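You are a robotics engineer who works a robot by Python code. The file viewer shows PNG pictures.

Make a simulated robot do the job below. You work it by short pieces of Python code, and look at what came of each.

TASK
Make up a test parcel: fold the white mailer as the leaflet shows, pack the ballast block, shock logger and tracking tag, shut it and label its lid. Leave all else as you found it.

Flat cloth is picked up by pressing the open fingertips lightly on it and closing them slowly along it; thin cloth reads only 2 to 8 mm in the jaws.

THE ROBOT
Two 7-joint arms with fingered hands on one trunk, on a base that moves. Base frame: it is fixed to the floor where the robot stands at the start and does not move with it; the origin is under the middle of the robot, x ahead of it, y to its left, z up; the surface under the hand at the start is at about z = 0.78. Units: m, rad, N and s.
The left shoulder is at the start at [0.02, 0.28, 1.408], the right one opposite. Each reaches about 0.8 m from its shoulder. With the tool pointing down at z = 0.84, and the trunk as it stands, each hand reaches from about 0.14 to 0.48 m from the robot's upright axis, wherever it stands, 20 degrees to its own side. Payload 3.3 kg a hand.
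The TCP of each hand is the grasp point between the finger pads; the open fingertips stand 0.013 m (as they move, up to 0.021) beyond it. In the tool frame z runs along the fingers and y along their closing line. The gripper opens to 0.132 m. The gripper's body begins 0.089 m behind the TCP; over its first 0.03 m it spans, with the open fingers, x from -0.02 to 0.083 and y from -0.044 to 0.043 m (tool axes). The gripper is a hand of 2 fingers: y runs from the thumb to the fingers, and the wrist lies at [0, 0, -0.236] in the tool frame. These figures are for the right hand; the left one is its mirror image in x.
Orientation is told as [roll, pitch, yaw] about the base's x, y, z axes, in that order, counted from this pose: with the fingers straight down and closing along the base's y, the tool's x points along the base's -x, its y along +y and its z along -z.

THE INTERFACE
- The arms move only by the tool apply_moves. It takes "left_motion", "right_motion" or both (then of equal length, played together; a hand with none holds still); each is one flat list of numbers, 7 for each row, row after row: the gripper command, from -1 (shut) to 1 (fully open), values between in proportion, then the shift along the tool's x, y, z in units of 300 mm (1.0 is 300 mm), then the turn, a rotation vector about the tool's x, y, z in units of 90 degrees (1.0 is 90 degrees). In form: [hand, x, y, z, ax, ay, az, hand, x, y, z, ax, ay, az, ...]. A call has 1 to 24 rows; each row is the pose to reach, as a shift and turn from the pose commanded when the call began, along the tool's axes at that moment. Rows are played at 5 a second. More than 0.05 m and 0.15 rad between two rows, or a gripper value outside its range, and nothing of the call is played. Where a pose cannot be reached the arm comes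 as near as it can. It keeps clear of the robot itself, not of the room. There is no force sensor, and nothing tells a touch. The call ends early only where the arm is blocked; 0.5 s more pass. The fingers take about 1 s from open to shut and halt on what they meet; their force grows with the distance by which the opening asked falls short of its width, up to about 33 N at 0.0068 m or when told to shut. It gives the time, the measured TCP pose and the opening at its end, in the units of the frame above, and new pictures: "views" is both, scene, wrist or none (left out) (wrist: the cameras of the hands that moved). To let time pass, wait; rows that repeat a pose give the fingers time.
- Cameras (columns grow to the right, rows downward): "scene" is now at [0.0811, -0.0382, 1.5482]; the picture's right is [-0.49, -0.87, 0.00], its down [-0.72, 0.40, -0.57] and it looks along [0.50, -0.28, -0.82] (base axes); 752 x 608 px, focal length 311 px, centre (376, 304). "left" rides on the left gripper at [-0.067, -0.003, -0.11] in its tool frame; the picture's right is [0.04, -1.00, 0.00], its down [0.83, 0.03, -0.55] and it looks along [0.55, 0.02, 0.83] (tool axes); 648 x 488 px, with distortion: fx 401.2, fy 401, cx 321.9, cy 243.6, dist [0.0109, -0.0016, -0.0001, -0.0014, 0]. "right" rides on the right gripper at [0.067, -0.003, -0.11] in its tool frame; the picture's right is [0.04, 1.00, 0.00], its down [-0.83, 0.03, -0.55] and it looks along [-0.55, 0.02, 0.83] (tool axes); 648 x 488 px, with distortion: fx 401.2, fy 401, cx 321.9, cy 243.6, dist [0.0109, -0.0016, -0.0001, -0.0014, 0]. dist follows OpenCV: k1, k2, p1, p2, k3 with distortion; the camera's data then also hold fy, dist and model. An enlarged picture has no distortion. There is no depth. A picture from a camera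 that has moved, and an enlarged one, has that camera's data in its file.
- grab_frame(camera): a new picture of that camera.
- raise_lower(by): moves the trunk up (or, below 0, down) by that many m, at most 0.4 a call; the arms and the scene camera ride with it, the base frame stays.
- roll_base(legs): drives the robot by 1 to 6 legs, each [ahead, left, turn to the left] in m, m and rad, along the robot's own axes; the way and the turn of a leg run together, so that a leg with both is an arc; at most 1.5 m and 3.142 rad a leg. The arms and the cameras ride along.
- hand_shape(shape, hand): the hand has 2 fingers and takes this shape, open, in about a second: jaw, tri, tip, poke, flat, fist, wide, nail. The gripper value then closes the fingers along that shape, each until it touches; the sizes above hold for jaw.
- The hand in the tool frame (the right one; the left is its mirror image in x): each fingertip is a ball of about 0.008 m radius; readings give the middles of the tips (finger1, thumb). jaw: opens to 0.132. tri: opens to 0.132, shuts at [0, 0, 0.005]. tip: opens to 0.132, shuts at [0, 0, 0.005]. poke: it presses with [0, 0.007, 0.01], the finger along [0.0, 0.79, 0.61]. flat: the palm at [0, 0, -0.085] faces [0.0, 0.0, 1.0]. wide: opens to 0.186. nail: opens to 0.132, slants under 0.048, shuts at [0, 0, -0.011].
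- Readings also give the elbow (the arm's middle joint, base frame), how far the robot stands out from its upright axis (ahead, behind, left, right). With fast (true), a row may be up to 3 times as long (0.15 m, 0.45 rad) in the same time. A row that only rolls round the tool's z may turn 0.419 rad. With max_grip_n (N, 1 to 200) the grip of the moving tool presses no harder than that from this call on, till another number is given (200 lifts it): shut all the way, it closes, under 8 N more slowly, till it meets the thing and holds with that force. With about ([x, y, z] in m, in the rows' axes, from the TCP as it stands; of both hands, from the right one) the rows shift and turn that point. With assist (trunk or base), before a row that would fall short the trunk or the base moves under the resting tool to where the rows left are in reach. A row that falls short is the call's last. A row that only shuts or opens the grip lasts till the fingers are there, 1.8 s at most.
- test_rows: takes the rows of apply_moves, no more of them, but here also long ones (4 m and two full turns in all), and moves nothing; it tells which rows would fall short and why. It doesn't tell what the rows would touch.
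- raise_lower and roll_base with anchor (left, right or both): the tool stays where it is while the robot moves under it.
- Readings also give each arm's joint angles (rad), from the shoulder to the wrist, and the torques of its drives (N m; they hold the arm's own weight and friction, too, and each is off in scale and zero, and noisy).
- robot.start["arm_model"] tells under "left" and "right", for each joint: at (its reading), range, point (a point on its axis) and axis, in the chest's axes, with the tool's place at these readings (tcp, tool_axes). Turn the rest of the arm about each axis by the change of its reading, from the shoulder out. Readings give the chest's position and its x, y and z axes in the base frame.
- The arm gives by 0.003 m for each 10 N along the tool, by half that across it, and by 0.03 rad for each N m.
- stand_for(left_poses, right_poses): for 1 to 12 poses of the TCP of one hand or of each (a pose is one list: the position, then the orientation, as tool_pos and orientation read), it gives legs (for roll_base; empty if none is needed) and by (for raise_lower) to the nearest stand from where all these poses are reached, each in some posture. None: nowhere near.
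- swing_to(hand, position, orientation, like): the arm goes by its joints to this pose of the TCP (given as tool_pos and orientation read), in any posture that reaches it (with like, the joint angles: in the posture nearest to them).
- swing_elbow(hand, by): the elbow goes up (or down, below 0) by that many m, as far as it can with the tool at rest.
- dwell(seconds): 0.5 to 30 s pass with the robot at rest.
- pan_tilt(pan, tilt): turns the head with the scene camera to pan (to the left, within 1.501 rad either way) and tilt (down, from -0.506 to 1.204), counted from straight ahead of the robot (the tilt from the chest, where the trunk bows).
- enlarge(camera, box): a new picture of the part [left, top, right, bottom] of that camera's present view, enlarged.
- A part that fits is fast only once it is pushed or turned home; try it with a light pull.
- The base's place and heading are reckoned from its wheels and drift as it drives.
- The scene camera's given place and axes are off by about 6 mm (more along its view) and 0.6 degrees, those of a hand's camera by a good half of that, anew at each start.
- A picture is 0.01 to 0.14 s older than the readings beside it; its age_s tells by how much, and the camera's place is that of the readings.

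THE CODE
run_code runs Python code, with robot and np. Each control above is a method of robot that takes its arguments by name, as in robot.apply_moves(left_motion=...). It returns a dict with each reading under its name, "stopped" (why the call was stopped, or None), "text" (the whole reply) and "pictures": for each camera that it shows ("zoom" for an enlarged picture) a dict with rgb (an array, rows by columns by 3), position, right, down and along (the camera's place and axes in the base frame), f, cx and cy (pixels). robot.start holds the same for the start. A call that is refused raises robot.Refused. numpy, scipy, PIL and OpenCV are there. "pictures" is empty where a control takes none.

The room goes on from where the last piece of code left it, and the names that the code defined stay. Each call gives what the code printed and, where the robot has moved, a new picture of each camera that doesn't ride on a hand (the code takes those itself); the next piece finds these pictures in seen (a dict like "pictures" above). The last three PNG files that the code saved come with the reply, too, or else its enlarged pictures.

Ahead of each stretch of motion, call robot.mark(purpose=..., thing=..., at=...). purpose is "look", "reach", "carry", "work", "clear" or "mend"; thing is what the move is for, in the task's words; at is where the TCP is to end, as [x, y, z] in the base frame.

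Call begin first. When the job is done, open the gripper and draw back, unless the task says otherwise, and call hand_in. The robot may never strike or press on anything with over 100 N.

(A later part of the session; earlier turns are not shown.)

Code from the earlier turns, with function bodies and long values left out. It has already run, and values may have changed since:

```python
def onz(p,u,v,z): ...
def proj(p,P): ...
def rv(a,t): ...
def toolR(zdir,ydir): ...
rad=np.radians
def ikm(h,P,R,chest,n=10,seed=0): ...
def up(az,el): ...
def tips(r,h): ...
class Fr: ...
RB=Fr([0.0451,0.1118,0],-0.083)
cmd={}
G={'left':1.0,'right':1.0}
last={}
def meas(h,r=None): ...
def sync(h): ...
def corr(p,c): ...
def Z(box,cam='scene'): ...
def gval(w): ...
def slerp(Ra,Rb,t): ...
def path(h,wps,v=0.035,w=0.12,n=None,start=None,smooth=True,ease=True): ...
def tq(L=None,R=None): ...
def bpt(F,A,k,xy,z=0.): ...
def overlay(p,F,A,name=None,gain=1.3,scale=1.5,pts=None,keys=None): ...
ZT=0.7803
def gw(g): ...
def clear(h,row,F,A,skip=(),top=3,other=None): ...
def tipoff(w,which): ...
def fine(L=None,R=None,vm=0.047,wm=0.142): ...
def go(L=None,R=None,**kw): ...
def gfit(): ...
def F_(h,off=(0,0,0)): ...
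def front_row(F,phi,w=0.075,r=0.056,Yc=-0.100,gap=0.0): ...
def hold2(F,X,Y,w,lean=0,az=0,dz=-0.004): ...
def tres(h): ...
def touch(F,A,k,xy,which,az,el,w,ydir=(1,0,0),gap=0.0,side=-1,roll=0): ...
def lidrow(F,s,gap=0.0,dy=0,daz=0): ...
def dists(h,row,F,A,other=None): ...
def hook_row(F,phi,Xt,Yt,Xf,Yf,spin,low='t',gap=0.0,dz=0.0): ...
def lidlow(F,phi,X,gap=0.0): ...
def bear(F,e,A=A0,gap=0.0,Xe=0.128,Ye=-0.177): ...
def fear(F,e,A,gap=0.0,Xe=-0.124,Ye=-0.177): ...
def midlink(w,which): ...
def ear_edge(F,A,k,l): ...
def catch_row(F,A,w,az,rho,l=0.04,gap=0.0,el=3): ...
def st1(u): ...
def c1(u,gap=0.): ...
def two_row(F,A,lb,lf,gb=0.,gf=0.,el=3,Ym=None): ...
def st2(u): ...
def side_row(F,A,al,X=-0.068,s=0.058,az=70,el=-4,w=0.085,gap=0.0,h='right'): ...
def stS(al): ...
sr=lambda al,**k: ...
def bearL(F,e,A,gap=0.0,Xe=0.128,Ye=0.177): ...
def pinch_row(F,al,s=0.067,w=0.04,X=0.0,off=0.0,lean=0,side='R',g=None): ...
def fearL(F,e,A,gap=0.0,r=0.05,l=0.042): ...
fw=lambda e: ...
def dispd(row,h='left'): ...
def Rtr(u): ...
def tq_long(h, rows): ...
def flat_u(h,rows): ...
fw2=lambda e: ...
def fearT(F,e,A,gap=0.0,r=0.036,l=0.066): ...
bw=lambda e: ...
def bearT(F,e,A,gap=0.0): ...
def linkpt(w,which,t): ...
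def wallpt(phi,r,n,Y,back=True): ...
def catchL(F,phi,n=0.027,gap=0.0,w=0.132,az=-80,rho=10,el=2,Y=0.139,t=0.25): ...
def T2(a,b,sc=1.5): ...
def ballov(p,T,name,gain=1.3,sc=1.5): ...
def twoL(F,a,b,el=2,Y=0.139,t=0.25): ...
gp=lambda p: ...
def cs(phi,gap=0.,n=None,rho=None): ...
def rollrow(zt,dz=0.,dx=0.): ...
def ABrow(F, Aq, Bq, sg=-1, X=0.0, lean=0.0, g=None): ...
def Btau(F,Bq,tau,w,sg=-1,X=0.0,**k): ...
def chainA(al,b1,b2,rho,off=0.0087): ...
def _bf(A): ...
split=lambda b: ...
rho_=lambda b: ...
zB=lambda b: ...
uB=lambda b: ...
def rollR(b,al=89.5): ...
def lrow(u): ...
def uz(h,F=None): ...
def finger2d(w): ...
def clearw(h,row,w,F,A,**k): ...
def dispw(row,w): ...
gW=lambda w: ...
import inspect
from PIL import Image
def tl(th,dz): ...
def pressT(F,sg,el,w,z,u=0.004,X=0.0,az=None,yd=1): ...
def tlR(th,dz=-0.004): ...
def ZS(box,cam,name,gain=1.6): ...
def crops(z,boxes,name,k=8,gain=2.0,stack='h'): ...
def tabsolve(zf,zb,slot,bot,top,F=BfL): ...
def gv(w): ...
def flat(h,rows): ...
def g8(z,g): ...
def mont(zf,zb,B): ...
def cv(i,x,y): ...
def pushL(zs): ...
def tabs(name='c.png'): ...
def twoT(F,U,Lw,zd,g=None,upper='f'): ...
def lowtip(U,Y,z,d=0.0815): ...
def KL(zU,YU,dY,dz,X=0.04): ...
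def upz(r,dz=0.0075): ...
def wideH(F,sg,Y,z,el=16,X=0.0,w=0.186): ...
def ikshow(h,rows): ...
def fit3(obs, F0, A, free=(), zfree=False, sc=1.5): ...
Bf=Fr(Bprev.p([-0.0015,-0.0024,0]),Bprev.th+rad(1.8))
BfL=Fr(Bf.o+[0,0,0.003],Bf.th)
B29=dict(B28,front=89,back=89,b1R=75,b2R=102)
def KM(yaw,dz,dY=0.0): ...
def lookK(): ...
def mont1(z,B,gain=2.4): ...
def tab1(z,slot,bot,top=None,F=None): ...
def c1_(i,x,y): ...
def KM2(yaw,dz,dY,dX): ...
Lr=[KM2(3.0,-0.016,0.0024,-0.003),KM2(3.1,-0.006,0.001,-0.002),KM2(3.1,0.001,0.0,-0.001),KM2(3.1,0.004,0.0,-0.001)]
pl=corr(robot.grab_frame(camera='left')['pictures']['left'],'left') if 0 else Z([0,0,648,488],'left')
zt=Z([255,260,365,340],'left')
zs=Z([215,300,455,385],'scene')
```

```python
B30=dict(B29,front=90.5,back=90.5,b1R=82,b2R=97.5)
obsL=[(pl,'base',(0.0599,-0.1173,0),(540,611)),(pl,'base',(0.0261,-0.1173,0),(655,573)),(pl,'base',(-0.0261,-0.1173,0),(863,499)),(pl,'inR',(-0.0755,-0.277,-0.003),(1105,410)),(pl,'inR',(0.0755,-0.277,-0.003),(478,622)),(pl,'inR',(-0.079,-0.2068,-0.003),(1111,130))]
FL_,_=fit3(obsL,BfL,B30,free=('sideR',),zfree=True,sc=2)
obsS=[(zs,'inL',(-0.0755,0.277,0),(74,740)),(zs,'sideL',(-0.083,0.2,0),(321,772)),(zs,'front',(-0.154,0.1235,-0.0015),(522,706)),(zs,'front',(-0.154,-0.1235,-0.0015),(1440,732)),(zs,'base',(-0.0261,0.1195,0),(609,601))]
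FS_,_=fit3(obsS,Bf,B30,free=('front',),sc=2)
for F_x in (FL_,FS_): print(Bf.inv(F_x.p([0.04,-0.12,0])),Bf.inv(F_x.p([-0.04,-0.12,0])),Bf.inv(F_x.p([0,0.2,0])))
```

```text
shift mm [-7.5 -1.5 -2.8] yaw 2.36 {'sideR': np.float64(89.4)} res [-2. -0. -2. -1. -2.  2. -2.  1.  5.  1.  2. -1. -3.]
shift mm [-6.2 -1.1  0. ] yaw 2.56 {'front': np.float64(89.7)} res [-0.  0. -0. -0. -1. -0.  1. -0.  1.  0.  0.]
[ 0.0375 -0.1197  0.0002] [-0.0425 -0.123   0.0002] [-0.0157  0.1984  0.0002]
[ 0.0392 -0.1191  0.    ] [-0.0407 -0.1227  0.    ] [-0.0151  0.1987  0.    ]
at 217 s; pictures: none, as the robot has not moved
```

```python
Bf=Fr(Bf.p([-0.0068,-0.0013,0]),Bf.th+rad(2.45)); BfL=Fr(Bf.o+[0,0,0.003],Bf.th)
print(Bf.inv(tips(last,'left')),RB.inv(Bf.o),np.degrees(Bf.th-RB.th))
YU=-0.1175
Lk=[KL(0.083,-0.1165,0.015,0.030,0.038),KL(0.085,YU,0.017,0.019,0.039),KL(0.086,YU,0.016,0.008,0.040),KL(0.086,-0.1185,0.008,-0.001,0.0415),KL(0.085,-0.119,0.0,0.0,0.0425)]
Lk+=[pressT(Bf,-1,30,0.065,zz,u=uu,X=0.002) for zz,uu in ((0.077,0.0082),(0.068,0.0095),(0.060,0.011),(0.056,0.0118),(0.056,0.0118))]
rn=(meas('right')[0],meas('right')[1],gv(0.166))
for l in Lk[:6]: print(Bf.inv(l[0]).round(4),clear('left',l,Bf,B30,top=3,other=rn))
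robot.mark(purpose='work',thing='top of the right inner wall of the mailer',at=list(Lk[-1][0]))
try: go(L=Lk)
except RuntimeError as e: print(e)
zf,zb=tabs(); ZS([500,130,648,240],'right','z2.png',1.2);
```

```text
[[ 0.036  -0.116   0.0798]
 [-0.0375 -0.1059  0.044 ]] [ 0.3226 -0.0065  0.7839] -2.134607441843973
[ 0.0007 -0.1046  0.0705] ftip-spR 1, ftip-inR 1, ftip-sideR 5
[ 0.0006 -0.1047  0.0781] ftip-spR 3, ftip-inR 3, ftip-sideR 6
[ 0.0008 -0.1053  0.0846] wrist-lid 3, ftip-spR 4, ftip-inR 4
[ 0.0014 -0.1102  0.089 ] ftip-spR 4, ftip-inR 4, fhub1-lid 6
[ 0.0017 -0.1147  0.0875] ftip-spR 3, ttip-spR 3, ftip-inR 3
[ 0.002  -0.114   0.0795] ftip-spR -5, ttip-spR -5, ttip-inR -5
!! None []
left RB [ 0.3204 -0.1221  0.8638] err mm [-0.1 -5.2 21.4] rot [-0.041  0.01  -0.001] w 0.0642 
   q [0.951, 0.265, -1.569, 1.515, -0.41, 0.047, 2.428] tau [-1.13, 9.22, -11.87, -9.18, -7.01, -6.81, -0.35] tips [[-0.0001, 0.0383, 0.0044], [0.0004, -0.0412, 0.0047]]
short at rows 0-12
[-2.1  2.9 -2. ] [  5.7  -5.3 -46.8] [[0.087, -0.1241, 0.0547], [-0.0883, -0.1177, 0.0549]] [[0.0404, -0.1196, 0.0776], [-0.0391, -0.1195, 0.0777]]
at 220 s; pictures: scene, c.png, z2.png
```

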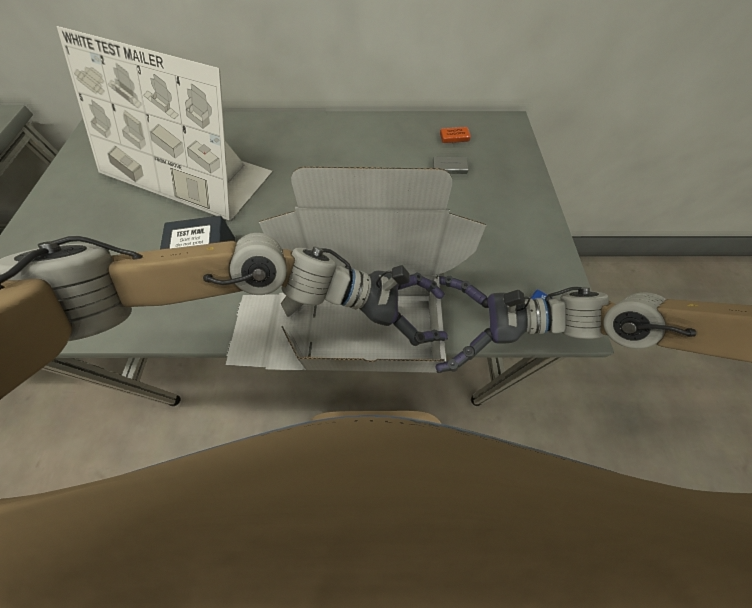

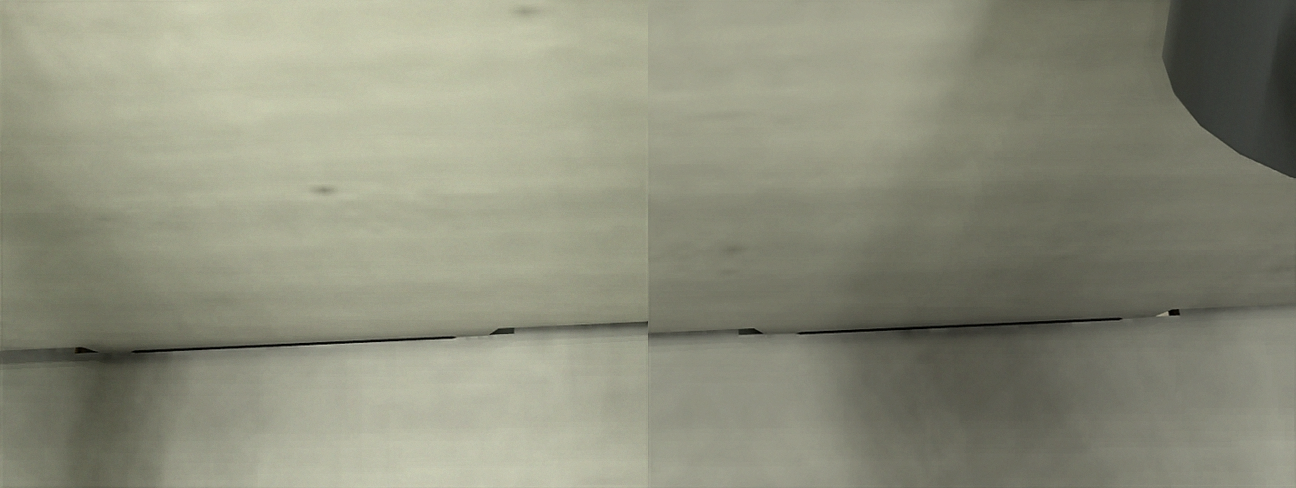

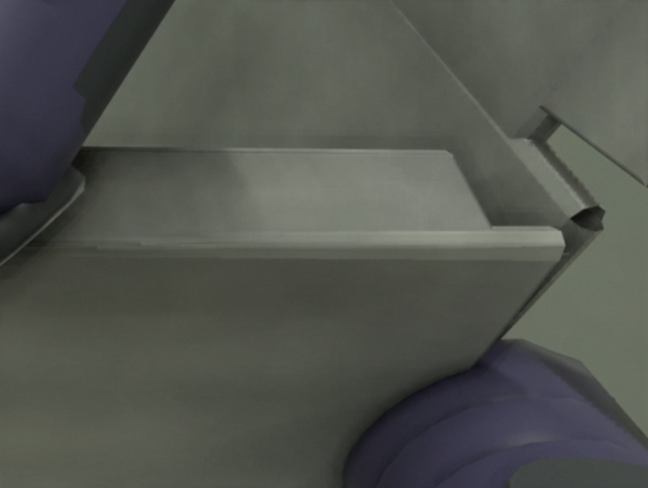

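```python
Bx=[(62,325,137,375),(480,302,555,352),(62,325,137,375),(455,310,530,360)]
Bx[0]=(80,308,155,358); Bx[1]=(470,290,545,340)
mont(zf,zb,Bx)
zr=Z([500,130,648,240],'right')
for b1 in (95,90,85,80,75):
    A=dict(B30,b1R=b1,b2R=180-b1)
    a=proj(zr,bpt(Bf,A,'spR',(0.079,-0.2),-0.003)); b=proj(zr,bpt(Bf,A,'spR',(0.079,-0.2068),-0.003)); print(b1,a.round(0),(b-a).round(1),round((b-a)[0]/(b-a)[1],3))
p2=robot.grab_frame(camera='right')['pictures']['right']; overlay(p2,Bf,B30,'r.png')
zs=Z([215,270,455,385],'scene'); overlay(zs,Bf,B30,'s.png',scale=2)
```

```text
95 [520. 251.] [-60.8 -64.7] 0.94
90 [521. 253.] [-55.7 -72.4] 0.768
85 [522. 254.] [-50.1 -79.8] 0.628
80 [523. 256.] [-44.  -86.5] 0.509
75 [524. 258.] [-37.6 -92.7] 0.405
at 220 s; pictures: c.png, r.png, s.png
```

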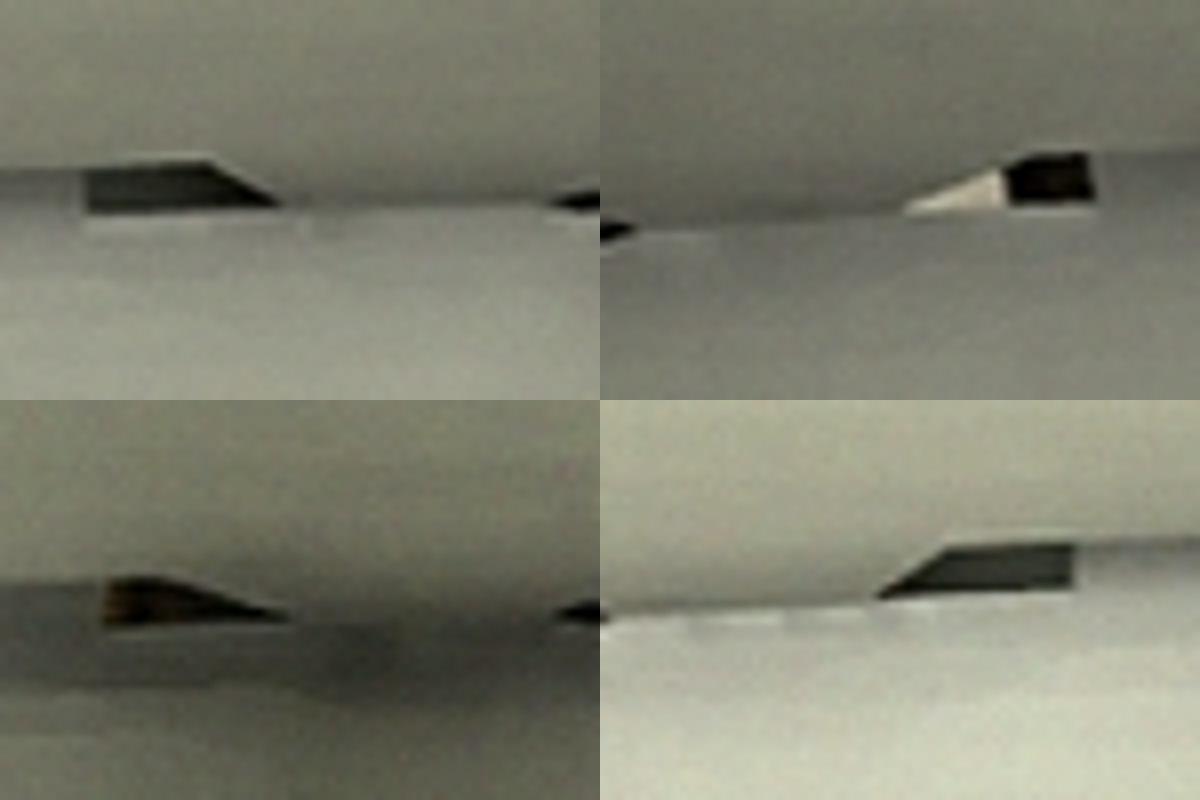

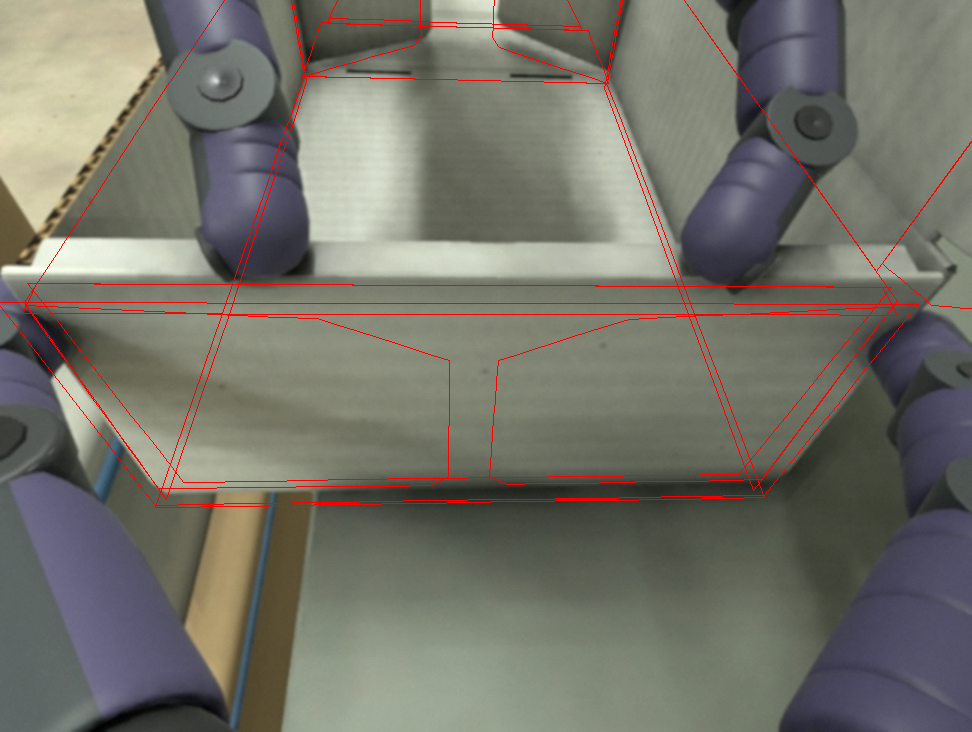

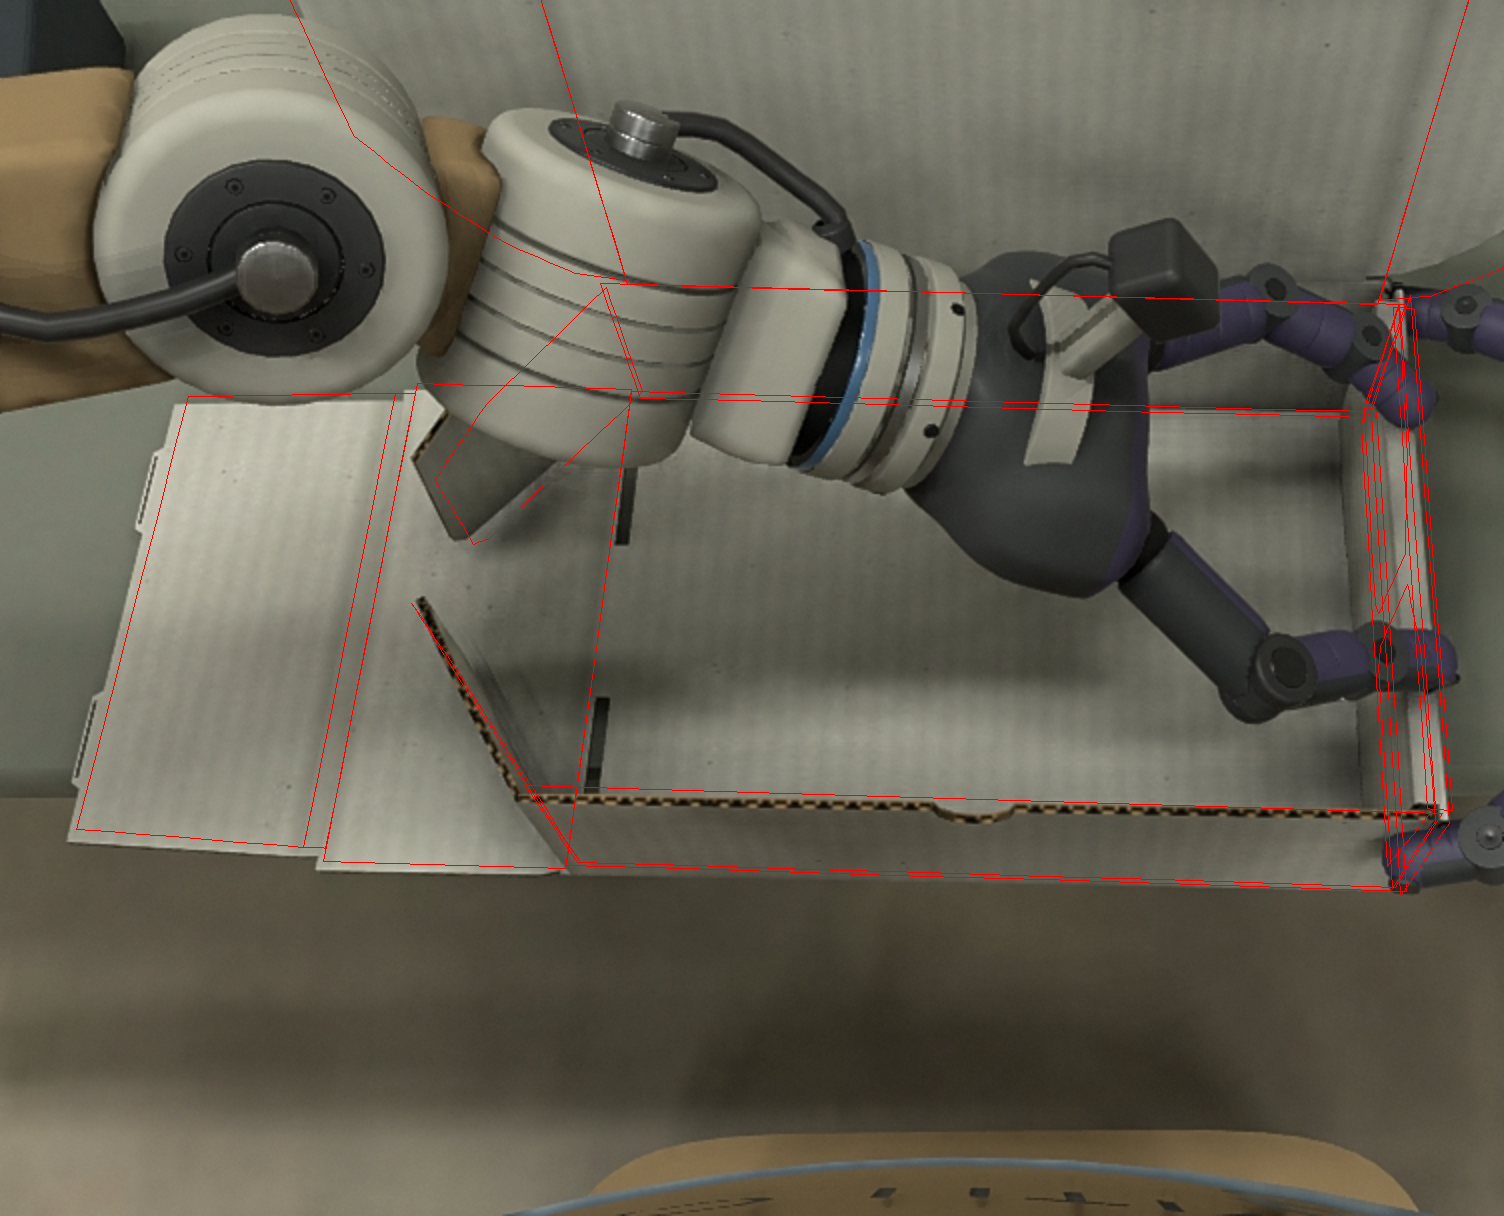

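```python
def cv(i,x,y): return (Bx[i][0]+(x-600*(i%2))/8, Bx[i][1]+(y-400*(i//2))/8)
S=np.array([BfL.inv(onz(z_,u-.5,v-.5,BfL.o[2])) for z_,(u,v) in zip((zf,zf,zb,zb),[cv(0,86,216),cv(1,1096,203),cv(2,103,628),cv(3,1075,588)])]); print(S)
yaw=np.arctan2(S[2,1]-S[1,1],S[2,0]-S[1,0]); c=S.mean(0); print(np.degrees(yaw),c)
Fn=Fr(Bf.o,Bf.th+yaw); Fn=Fr(Bf.p([c[0],c[1],0])-Fn.R@[0,-0.1173,0],Bf.th+yaw); print(Bf.inv(Fn.o))
Bf=Fn; BfL=Fr(Bf.o+[0,0,0.003],Bf.th)
print(Bf.inv(tips(last,'left')),Bf.inv(tips(last,'right')))
Rw=Bf.r(toolR(up(90,16),[1,0,0])); Pr,Rr0=cmd['right']
Rr=[(Pr,Rr0,gv(0.186)),(Bf.p([0,-0.119,0.053]),slerp(Rr0,Rw,0.7),gv(0.186)),(Bf.p([0,-0.1165,0.053]),Rw,gv(0.186)),(Bf.p([0,-0.1165,0.053]),Rw,gv(0.160))]
print(Bf.inv(Pr)); print(clearw('right',Rr[2],0.186,Bf,dict(B30,front=85,back=85)))
```

```text
[[-0.0262 -0.1152  0.    ]
 [-0.0599 -0.1158  0.    ]
 [ 0.0595 -0.1137  0.    ]
 [ 0.0258 -0.1143  0.    ]]
0.9861904406812829 [-0.0002 -0.1148  0.    ]
[-0.0022  0.0025  0.    ]
[[ 0.0405 -0.1228  0.0776]
 [-0.0389 -0.1214  0.0777]] [[ 0.087  -0.1282  0.0547]
 [-0.0881 -0.1187  0.0549]]
[ 0.002 -0.12   0.053]
tdist-feR 5, tdist-front 5, fdist-beR 5
at 220 s; pictures: none, as the robot has not moved
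```

```python
robot.mark(purpose='mend',thing='front and back walls of the mailer',at=list(Rr[-1][0]))
try: go(R=Rr,max_grip_n=12)
except RuntimeError as e: print(e)
Lk=[pressT(Bf,-1,30,0.065,zz,u=uu,X=0.002) for zz,uu in ((0.072,0.0065),(0.083,0.0062),(0.080,0.0088),(0.068,0.0108),(0.058,0.0127),(0.052,0.014),(0.052,0.014))]
robot.mark(purpose='work',thing='top of the right inner wall of the mailer',at=list(Lk[-1][0]))
try: go(L=Lk)
except RuntimeError as e: print(e)
zf,zb=tabs(); ZS([500,130,648,240],'right','z2.png',1.2);
```

```text
right RB [ 0.3195 -0.1215  0.8385] err mm [ 1.4 -1.2  1.6] rot [ 0.004 -0.003 -0.008] w 0.1643 
   q [0.867, 0.873, -1.766, 1.536, -0.04, 0.689, 2.257] tau [6.47, 0.81, 1.95, 3.75, 0.37, 0.44, -0.04] tips [[0.0011, 0.0893, -0.0061], [-0.0007, -0.0879, -0.0053]]
t 223.4 chest [0.0492, 0.1083, 1.2331]
!! stopped in row 7 (left hand): the arm was blocked; the commanded pose is now the measured one ['stopped in row 7 (left hand): the arm was blocked; the commanded pose is now the measured one']
left RB [ 0.3255 -0.1197  0.8658] err mm [ 5.3 -7.6 27.4] rot [-0.055  0.003 -0.001] w 0.0615 
   q [0.922, 0.284, -1.532, 1.534, -0.412, 0.033, 2.4] tau [9.65, -1.48, 2.91, 2.57, 0.22, -0.11, -0.02] tips [[-0.0001, 0.0369, 0.0065], [-0.0002, -0.043, 0.005]]
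short at rows 0-7
[-0.2  3.  -3.1] [-0.2 -1.6 -4. ] [[0.0913, -0.1213, 0.0547], [-0.0865, -0.1199, 0.0544]] [[0.0443, -0.1216, 0.079], [-0.0356, -0.1202, 0.0799]]
at 226 s; pictures: scene, c.png, z2.png
```

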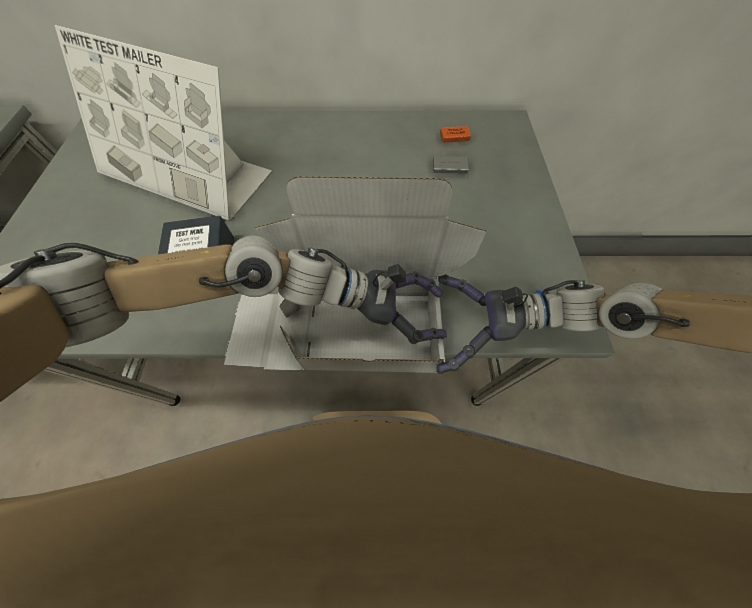

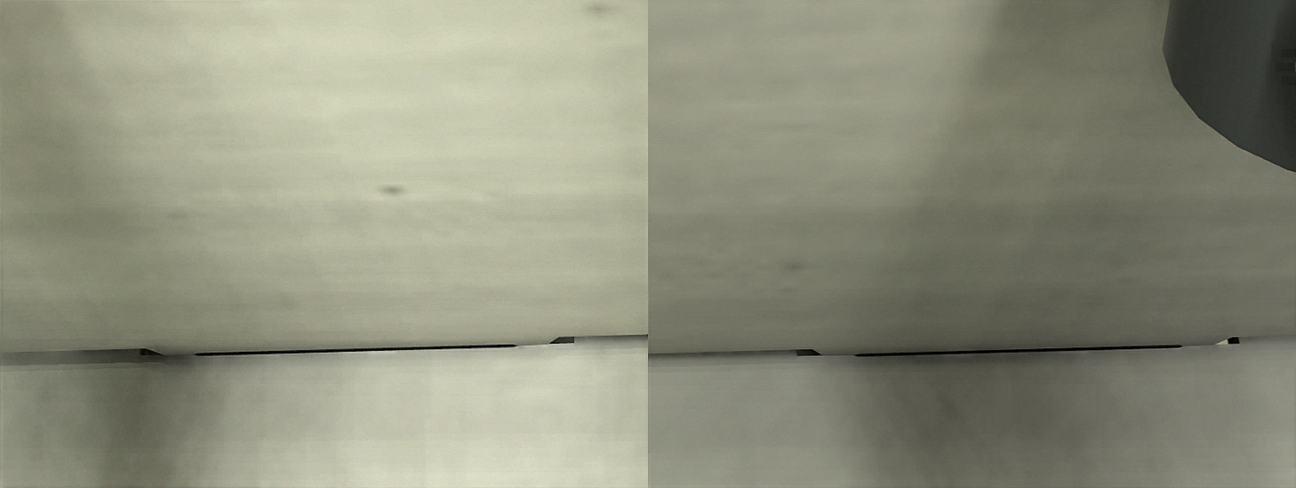

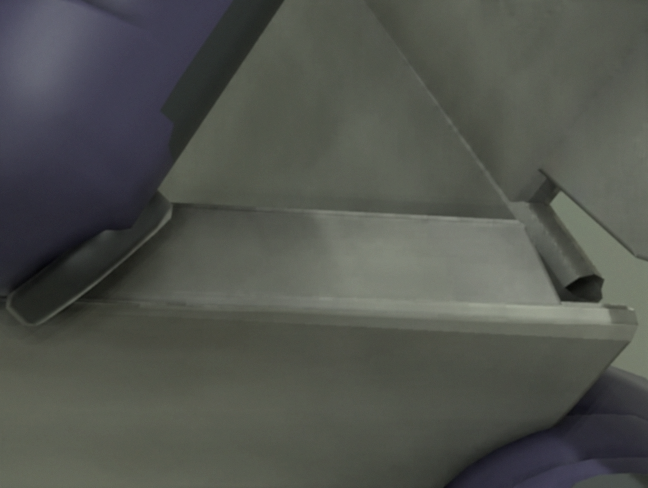

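```python
sync('left'); print(last['left_width'],G)
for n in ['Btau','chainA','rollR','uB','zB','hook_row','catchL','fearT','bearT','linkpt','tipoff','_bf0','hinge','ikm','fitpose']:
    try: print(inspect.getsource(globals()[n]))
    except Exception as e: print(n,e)
import linecache
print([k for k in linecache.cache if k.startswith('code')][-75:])
```

```text
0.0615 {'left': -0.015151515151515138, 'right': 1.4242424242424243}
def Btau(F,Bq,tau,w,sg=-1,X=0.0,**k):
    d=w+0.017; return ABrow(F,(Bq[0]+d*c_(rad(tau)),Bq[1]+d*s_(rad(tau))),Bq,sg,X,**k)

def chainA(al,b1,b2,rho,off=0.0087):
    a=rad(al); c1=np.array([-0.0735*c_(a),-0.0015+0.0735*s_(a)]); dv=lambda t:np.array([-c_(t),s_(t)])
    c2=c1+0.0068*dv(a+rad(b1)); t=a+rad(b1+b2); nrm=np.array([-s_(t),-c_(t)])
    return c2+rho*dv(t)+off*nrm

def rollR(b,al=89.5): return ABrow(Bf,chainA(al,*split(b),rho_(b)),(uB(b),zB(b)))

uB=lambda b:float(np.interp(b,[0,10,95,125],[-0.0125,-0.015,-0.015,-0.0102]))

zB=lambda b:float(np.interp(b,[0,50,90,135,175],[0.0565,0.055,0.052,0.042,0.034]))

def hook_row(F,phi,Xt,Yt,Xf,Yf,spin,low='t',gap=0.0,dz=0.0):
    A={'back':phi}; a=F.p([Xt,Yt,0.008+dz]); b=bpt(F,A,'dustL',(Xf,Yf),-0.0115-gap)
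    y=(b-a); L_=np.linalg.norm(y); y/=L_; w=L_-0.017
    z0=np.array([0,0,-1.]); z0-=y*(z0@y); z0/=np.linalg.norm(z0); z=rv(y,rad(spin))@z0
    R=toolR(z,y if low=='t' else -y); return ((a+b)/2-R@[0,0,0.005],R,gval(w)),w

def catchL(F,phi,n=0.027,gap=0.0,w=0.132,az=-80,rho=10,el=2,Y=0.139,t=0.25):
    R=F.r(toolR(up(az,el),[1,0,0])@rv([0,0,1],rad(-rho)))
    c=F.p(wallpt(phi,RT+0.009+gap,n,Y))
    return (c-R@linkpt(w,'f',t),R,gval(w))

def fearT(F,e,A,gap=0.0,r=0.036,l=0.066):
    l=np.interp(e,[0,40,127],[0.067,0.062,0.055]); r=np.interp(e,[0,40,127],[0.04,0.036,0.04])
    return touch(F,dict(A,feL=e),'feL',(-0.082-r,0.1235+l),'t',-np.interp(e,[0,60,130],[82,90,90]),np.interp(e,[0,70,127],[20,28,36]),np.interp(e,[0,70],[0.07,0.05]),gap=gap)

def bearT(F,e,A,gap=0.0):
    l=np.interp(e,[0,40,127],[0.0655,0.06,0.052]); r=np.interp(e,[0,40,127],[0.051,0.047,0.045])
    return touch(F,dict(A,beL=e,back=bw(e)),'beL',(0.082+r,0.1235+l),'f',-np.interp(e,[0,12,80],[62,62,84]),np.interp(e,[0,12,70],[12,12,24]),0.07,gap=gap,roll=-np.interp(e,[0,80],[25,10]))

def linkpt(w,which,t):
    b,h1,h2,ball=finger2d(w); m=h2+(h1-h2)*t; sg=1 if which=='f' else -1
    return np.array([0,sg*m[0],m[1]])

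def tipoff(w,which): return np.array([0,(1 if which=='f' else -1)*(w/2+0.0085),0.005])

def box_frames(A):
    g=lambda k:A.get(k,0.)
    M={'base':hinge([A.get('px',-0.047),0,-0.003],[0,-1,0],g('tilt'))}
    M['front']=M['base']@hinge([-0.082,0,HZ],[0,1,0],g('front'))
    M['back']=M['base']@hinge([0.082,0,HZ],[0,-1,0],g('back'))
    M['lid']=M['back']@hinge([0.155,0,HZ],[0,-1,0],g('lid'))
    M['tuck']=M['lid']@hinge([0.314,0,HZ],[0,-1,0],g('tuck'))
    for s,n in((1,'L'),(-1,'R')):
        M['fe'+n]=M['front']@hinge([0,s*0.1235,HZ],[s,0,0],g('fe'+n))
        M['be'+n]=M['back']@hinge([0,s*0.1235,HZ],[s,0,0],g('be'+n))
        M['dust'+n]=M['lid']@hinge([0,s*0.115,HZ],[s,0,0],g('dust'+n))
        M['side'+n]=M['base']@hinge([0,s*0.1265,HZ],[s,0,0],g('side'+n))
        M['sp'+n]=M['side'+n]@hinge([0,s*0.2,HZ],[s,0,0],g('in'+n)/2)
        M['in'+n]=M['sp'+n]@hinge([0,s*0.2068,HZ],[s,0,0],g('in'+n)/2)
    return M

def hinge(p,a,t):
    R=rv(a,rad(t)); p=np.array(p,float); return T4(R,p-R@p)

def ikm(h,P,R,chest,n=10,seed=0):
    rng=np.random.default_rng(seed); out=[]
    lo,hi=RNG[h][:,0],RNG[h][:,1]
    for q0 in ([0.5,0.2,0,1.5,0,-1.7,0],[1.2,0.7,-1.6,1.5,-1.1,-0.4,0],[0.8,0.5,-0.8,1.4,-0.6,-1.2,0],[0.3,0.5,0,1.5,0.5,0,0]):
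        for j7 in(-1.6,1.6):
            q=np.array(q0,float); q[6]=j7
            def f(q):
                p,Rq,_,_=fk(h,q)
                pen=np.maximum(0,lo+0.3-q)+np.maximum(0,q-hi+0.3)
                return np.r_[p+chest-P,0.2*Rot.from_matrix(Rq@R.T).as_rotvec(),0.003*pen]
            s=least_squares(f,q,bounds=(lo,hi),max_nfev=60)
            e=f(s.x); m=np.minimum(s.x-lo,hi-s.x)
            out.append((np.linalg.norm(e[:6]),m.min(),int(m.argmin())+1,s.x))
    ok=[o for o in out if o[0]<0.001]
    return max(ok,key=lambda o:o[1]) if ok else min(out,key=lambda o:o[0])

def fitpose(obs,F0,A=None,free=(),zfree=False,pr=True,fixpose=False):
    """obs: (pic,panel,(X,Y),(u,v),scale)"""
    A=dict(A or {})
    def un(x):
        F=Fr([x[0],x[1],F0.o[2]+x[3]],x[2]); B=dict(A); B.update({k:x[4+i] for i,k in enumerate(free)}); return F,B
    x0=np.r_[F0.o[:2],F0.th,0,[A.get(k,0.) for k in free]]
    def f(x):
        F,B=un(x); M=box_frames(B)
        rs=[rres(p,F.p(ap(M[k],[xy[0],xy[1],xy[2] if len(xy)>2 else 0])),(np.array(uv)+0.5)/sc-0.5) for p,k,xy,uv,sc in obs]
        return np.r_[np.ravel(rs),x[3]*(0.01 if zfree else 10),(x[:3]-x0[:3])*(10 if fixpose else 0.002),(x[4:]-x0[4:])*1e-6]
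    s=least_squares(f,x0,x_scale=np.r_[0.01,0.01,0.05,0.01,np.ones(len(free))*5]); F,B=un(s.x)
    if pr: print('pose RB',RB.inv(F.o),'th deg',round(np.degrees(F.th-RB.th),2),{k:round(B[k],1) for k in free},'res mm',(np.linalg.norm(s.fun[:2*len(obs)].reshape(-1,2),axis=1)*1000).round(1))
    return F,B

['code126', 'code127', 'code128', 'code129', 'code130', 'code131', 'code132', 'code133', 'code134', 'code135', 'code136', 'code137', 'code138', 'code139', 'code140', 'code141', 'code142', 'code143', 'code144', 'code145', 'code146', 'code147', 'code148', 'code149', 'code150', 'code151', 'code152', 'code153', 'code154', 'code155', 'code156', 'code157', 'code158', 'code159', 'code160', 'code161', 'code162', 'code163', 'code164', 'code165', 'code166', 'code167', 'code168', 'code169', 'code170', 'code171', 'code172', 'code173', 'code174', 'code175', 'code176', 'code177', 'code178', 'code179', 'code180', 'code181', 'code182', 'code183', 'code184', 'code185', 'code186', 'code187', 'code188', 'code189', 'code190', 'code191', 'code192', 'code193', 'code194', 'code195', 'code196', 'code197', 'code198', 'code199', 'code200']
at 226 s; pictures: none, as the robot has not moved
```

```python
B31=dict(B30,front=85.5,back=85.5,feL=53,beL=50,b1R=82,b2R=97.5)
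def liftL(F,al,X=None,s=0.134,gap=0.0,az=None,el=None,ro=None,w=None):
    I=lambda xs,ys:float(np.interp(al,xs,ys))
    X=I([0,8,30,60,90],[-0.0705,-0.0705,-0.052,-0.022,-0.002]) if X is None else X
    az=I([0,15,90],[-66,-68,-90]) if az is None else az; el=I([0,20,90],[-8,-4,0]) if el is None else el
    ro=I([0,12,45,90],[0,3,38,90]) if ro is None else ro; w=I([0,90],[0.07,0.062]) if w is None else w
    tip=bpt(F,{'sideL':al},'sideL',(X,0.1265+s),-0.0105-gap)
    R=F.r(toolR(up(az,el),[1,0,0])@rv([0,0,1],rad(ro))); return (tip-R@tipoff(w,'f'),R,gval(w))
ch=np.array(last['chest position'])
for al in (0,8,15,25,35,45,55,65,75,90):
    r=liftL(Bf,al); print(al,'thumb',Bf.inv(r[0]+r[1]@tipoff(gw(r[2]),'t')).round(3),clear('left',r,Bf,dict(B31,sideL=al,feL=95,beL=95),skip=('ftip',),top=3),'|',dispd(r))
print((Bf.R.T@liftL(Bf,90)[1]).round(2),(Bf.R.T@ABrow(Bf,(-0.009,0.134),(-0.011,0.056),sg=1)[1]).round(2))
s=ikm('left',*liftL(Bf,0)[:2],ch); print(s)
def earR(F,Y,z,w,el=22,X=0.0): 
    R=F.r(toolR(up(90,el),[1,0,0])); return (F.p([X,Y,z])-R@[0,0,0.005],R,gval(w))
for Y,z,w,e in ((0.165,0.072,0.07,52),(0.15,0.072,0.06,72),(0.131,0.072,0.05,97)):
    print(Y,clear('right',earR(Bf,Y,z,w),Bf,dict(B31,feL=e,beL=e),top=8))
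```

```text
0 thumb [-0.15   0.226 -0.005] fdist-inL 1, fhub2-inL 1, fmid-inL 10 | fhub2-disp 167
8 thumb [-0.15   0.227  0.009] fdist-inL 2, fhub2-inL 3, fmid-inL 12 | fhub2-disp 167
15 thumb [-0.144  0.226  0.018] fdist-inL 2, fhub2-inL 4, fmid-inL 13 | fhub2-disp 161
25 thumb [-0.133  0.224  0.024] fdist-inL 3, fhub2-inL 6, fmid-inL 15 | fhub1-disp 151
35 thumb [-0.119  0.219  0.031] fdist-inL 4, fhub2-inL 8, fmid-inL 17 | fhub1-disp 140
45 thumb [-0.101  0.21   0.037] fdist-inL 5, fhub2-inL 10, fmid-inL 19 | fhub1-disp 132
55 thumb [-0.079  0.199  0.041] fdist-inL 6, fhub2-inL 11, fmid-inL 21 | fhub1-disp 130
65 thumb [-0.058  0.184  0.045] fdist-inL 7, fhub2-inL 13, ttip-sideL 23 | wrist-disp 118
75 thumb [-0.036  0.167  0.049] fdist-inL 8, fhub2-inL 15, ttip-sideL 16 | wrist-disp 92
90 thumb [-0.002  0.136  0.054] ttip-sideL -0, fdist-inL 9, tdist-sideL 9 | wrist-disp 54
[[ 1.  0.  0.]
 [ 0.  0. -1.]
 [-0.  1.  0.]] [[ 1.    0.   -0.  ]
 [-0.   -0.03 -1.  ]
 [ 0.    1.   -0.03]]
(np.float64(4.5914562739922115e-11), np.float64(0.49284744271213277), 6, array([ 0.0998,  0.6783, -1.1214,  0.7952, -0.0192,  1.5143,  1.9894]))
0.165 fdist-beL -3, tdist-feL -3, ttip-feL -1, ftip-beL -1, fhub2-beL 0, thub2-feL 0, fmid-beL 8, tmid-feL 8
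0.15 fdist-beL -3, tdist-feL -3, thub2-feL -0, fhub2-beL -0, ftip-beL 1, ttip-feL 1, tmid-feL 9, fmid-beL 9
0.131 tdist-feL -2, fdist-beL -2, thub2-feL -1, fhub2-beL -1, ttip-feL 5, ftip-beL 5, tmid-feL 10, fmid-beL 10
at 226 s; pictures: none, as the robot has not moved
```

```python
for Y,z,w,e in ((0.182,0.068,0.06,52),(0.166,0.068,0.05,72),(0.148,0.068,0.042,95)):
    print(Y,clear('right',earR(Bf,Y,z,w),Bf,dict(B31,feL=e,beL=e),top=6))
l0=liftL(Bf,0,gap=0.005); Pl,Rl=cmd['left']
wpL=[(Pl+Bf.R@[-0.003,0.01,0.022],Rl,gval(0.062)),(Bf.p([-0.02,0.05,0.118]),slerp(Rl,l0[1],0.2),gval(0.065)),(Bf.p([-0.115,0.19,0.10]),slerp(Rl,l0[1],0.65),gval(0.07)),(l0[0]+Bf.R@[-0.03,0,0.04],l0[1],l0[2]),(l0[0]+Bf.R@[-0.028,0,-0.002],l0[1],l0[2])]
Lr=path('left',wpL,v=0.036)
Pr,Rr0=cmd['right']
w0=(Pr+Bf.R@[0,-0.003,0],Rr0,gv(0.186))
wpR=[(Pr+Bf.R@[0,-0.03,0.003],Rr0,gv(0.186)),(Pr+Bf.R@[0,-0.052,0.012],Rr0,gv(0.13)),earR(Bf,-0.165,0.095,0.075,el=20,X=-0.004),earR(Bf,-0.11,0.112,0.06,X=-0.005),earR(Bf,0.14,0.106,0.06,X=-0.002),earR(Bf,0.178,0.085,0.06)]
Rr=[w0]+path('right',wpR,v=0.04,start=w0)
n=max(len(Lr),len(Rr)); Lr=path('left',wpL,n=n)
for l,r_1 in zip(Lr,Rr): print(Bf.inv(l[0]).round(3),clear('left',l,Bf,B31,top=2),'|',Bf.inv(r_1[0]).round(3),round(gw(r_1[2]),3),clear('right',r_1,Bf,B31,top=2,other=l))
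print(tq(*fine(Lr,Rr)))
print(tq(fine(Lr+[liftL(Bf,a) for a in (0,15,35,55,75,90)],None)[0],None))
```

```text
0.182 fhub2-beL -1, thub2-feL -1, tmid-feL -0, fmid-beL -0, tdist-feL 4, fdist-beL 4
0.166 fmid-beL -1, tmid-feL -1, thub2-feL -1, fhub2-beL -1, fdist-beL 7, tdist-feL 7
0.148 tmid-feL -1, fmid-beL -1, thub2-feL 0, fhub2-beL 0, fdist-beL 10, tdist-feL 10
[ 0.005 -0.106  0.095] ftip-spR 12, ftip-inR 12 | [-0.    -0.12   0.053] 0.186 tdist-sideR 7, fdist-sideR 7
[ 0.    -0.079  0.106] fhub1-lid 24, fmid-lid 29 | [-0.    -0.137  0.055] 0.186 ftip-dustR 19, fdist-dustR 19
[-0.005 -0.047  0.109] fhub1-lid 30, fmid-lid 35 | [ 0.    -0.155  0.06 ] 0.163 ftip-dustR 21, ttip-sideR 23
[-0.01  -0.015  0.112] fhub1-lid 36, fmid-lid 40 | [-0.    -0.164  0.067] 0.135 ftip-dustR 21, ftip-sideR 24
[-0.015  0.017  0.115] fhub1-lid 42, thub2-front 43 | [-0.002 -0.169  0.078] 0.107 ftip-dustR 28, ftip-spR 28
[-0.024  0.048  0.116] thub2-front 41, ttip-front 41 | [-0.003 -0.161  0.093] 0.079 ttip-spR 26, ftip-spR 26
[-0.038  0.077  0.115] ttip-front 34, tdist-front 36 | [-0.004 -0.138  0.106] 0.067 ftip-spR 23, ttip-spR 23
[-0.056  0.104  0.111] ttip-front 31, tdist-front 34 | [-0.005 -0.102  0.111] 0.06 fhub1-dustR 29, fhub2-spR 32
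[-0.075  0.131  0.108] fhub2-feL 33, fdist-feL 34 | [-0.004 -0.064  0.113] 0.06 fhub1-lid 29, fhub1-dustR 30
[-0.093  0.158  0.104] ftip-feL 27, fdist-feL 31 | [-0.004 -0.027  0.112] 0.06 fhub1-lid 28, fmid-lid 34
[-0.109  0.183  0.096] ftip-feL 39, fdist-feL 47 | [-0.003  0.011  0.111] 0.06 fhub1-lid 28, fmid-lid 33
[-0.122  0.205  0.08 ] ftip-feL 59, fhub1-inL 67 | [-0.003  0.049  0.11 ] 0.06 fhub1-lid 27, fmid-lid 33
[-0.132  0.225  0.055] fhub1-inL 43, fhub2-inL 44 | [-0.003  0.086  0.109] 0.06 fhub1-lid 27, fmid-lid 32
[-0.138  0.24   0.029] fhub2-inL 22, fmid-inL 24 | [-0.002  0.123  0.105] 0.06 fhub1-lid 26, fmid-lid 31
[-0.141  0.248 -0.001] ftip-inL 14, fhub2-inL 15 | [-0.001  0.159  0.095] 0.06 ttip-feL 18, ftip-beL 18
[-0.14   0.248 -0.016] ftip-inL 19, fdist-inL 20 | [-0.     0.173  0.087] 0.06 fhub2-beL 12, thub2-feL 12
every row is in reach
every row is in reach
at 226 s; pictures: scene
```

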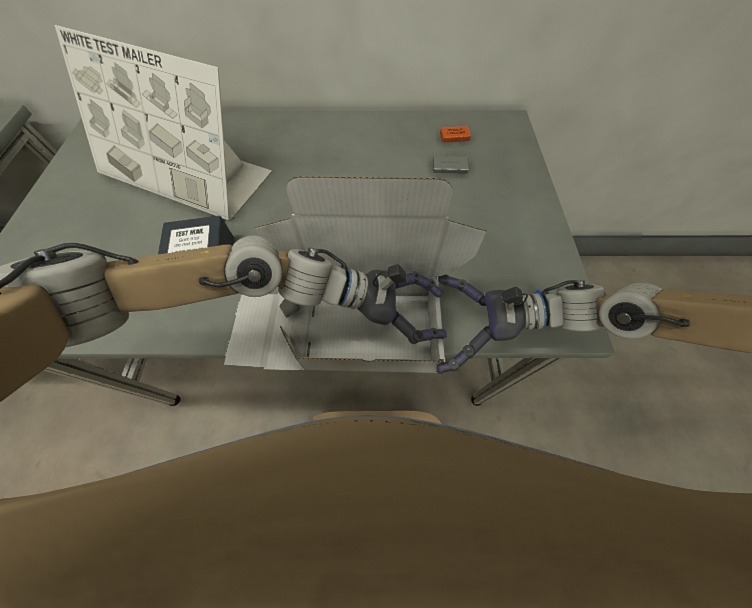

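```python
zs=Z([215,270,455,385],'scene'); overlay(zs,Bf,dict(B31,front=91,back=91),'s.png',scale=2)
```

```text
at 226 s; pictures: s.png
```

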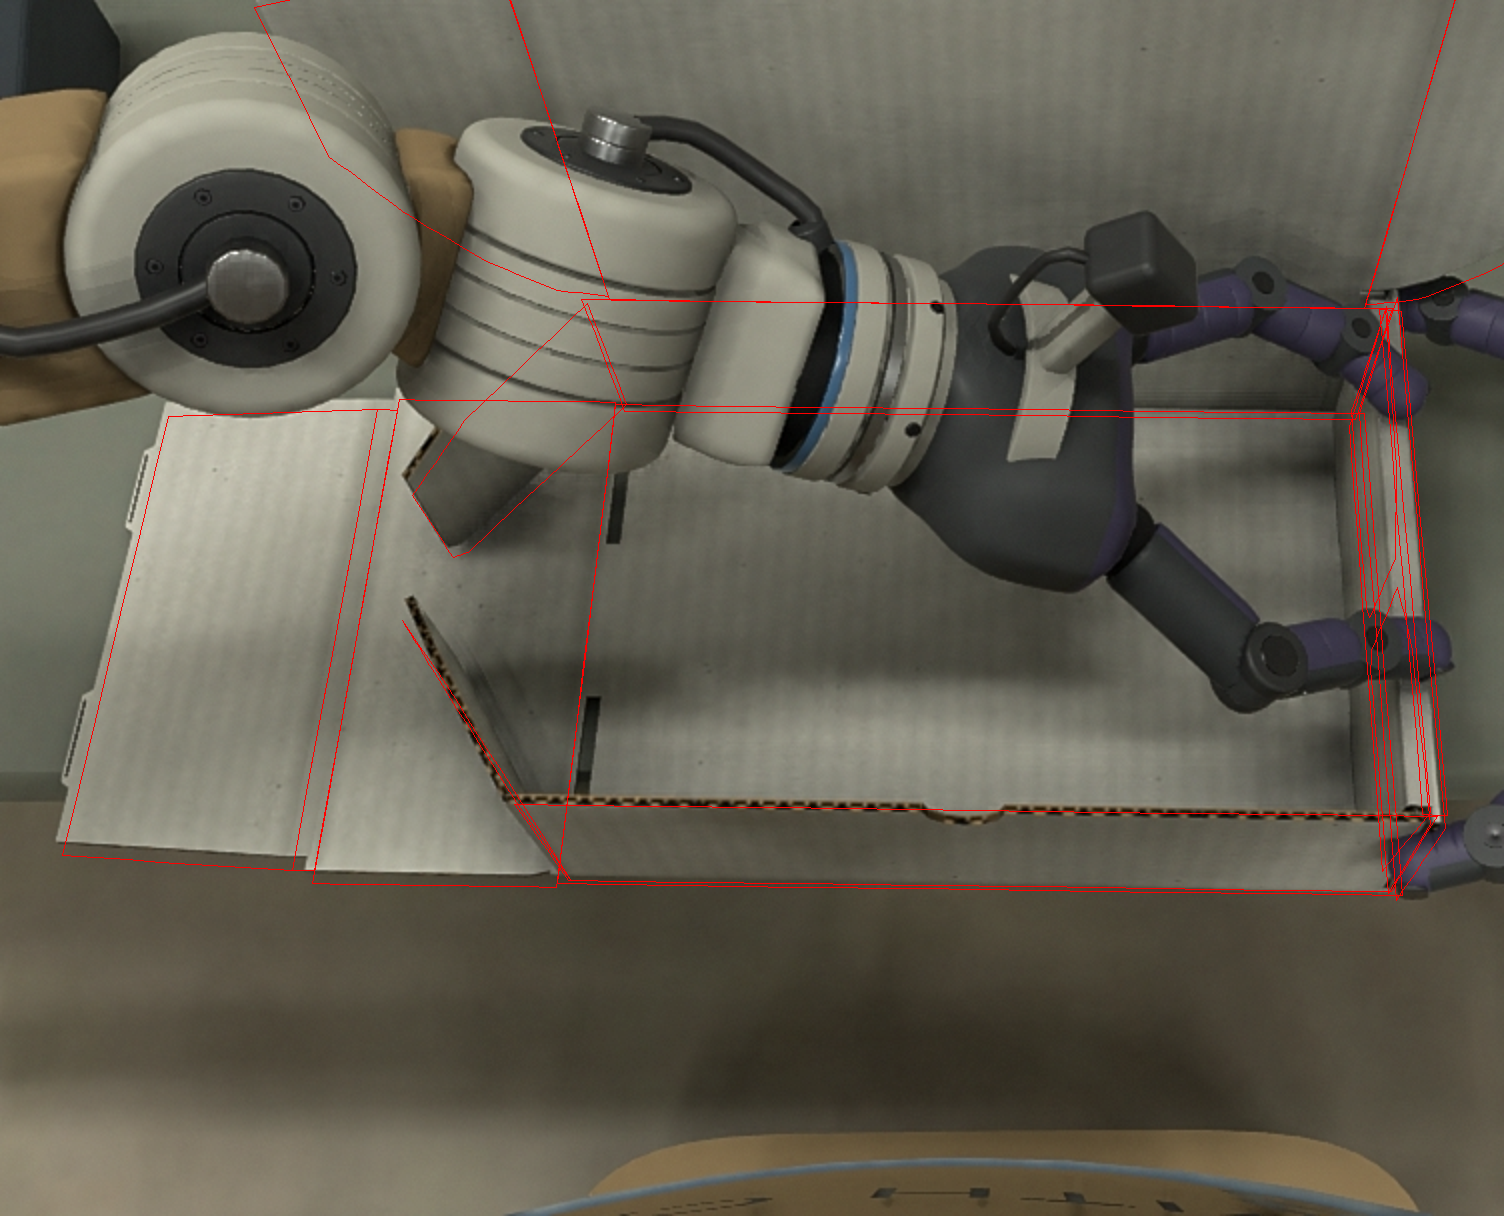

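```python
obsS=[(zs,'inL',(-0.0755,0.277,0),(57,841)),(zs,'inL',(0.0755,0.277,0),(164,403)),(zs,'sideL',(-0.083,0.2,0),(306,870)),(zs,'front',(-0.154,0.1235,-0.0015),(507,797)),(zs,'front',(-0.154,-0.1235,-0.0015),(1430,817)),(zs,'base',(-0.0261,0.1195,0),(594,697)),(zs,'base',(0.0261,0.1195,0),(613,543))]
Bf,_=fit3(obsS,Bf,B31,free=('front',),sc=2); BfL=Fr(Bf.o+[0,0,0.003],Bf.th)
print(RB.inv(Bf.o),np.degrees(Bf.th-RB.th),RB.inv(Bf.p([-0.0765,0.26,0])),RB.inv(onz(zs,30/2,800/2,ZT-0.005)))
pv_=Bf.p([0,-0.12,0])
def yawrow(h,a,dz=0):
    P,R=cmd[h]; Q=rv([0,0,1],rad(a)); return (pv_+Q@(P-pv_)+[0,0,dz],Q@R,G[h])
Lr=[yawrow('left',a,dz) for a,dz in ((0,-0.005),(1.2,-0.006),(2.5,-0.006),(3.6,-0.006))]; Rr=[yawrow('right',a) for a in (0,1.2,2.5,3.6)]
robot.mark(purpose='carry',thing='white mailer (turned so that its left wall overhangs)',at=list(Rr[-1][0]))
go(L=Lr,R=Rr)
Bf=Fr(pv_+rv([0,0,1],rad(3.3))@(Bf.o-pv_),Bf.th+rad(3.3)); BfL=Fr(Bf.o+[0,0,0.003],Bf.th)
print(F_('left'),F_('right'))
zs=Z([215,270,455,385],'scene'); overlay(zs,Bf,dict(B31,front=91,back=91),'s.png',scale=2)
```

```text
shift mm [3.2 2.2 0. ] yaw -0.3 {'front': np.float64(90.4)} res [ 1. -0.  2.  1.  0. -0. -1.  2. -3. -1.  1. -1.  1.  2.  0.]
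[ 0.3237 -0.0018  0.7839] -1.449780476191562 [0.2538 0.2601 0.7839] [0.2706 0.2926 0.7753]
left RB [ 0.3228 -0.1195  0.8645] err mm [-2.6 -0.1  4.7] rot [-0.01  -0.003 -0.009] w 0.0624 
   q [0.88, 0.297, -1.524, 1.571, -0.368, -0.035, 2.395] tau [6.96, 1.63, 0.24, -0.82, -1.21, -1.9, 0.07] tips [[-0.0008, 0.0393, 0.0053], [-0.0001, -0.0397, 0.0039]]
right RB [ 0.3195 -0.1207  0.8376] err mm [ 1.5 -0.2  0.7] rot [ 0.008  0.    -0.012] w 0.1639 
   q [0.902, 0.845, -1.784, 1.487, -0.082, 0.752, 2.241] tau [7.31, 2.05, 2.48, 2.69, 0.51, 0.4, -0.06] tips [[-0.0004, 0.0897, -0.0054], [0.0004, -0.0883, -0.0039]]
t 226.9 chest [0.0521, 0.1091, 1.2331]
[  2.5  -2.1 -13.6] [-1.4  2.5 -1.8]
at 227 s; pictures: scene, s.png
```

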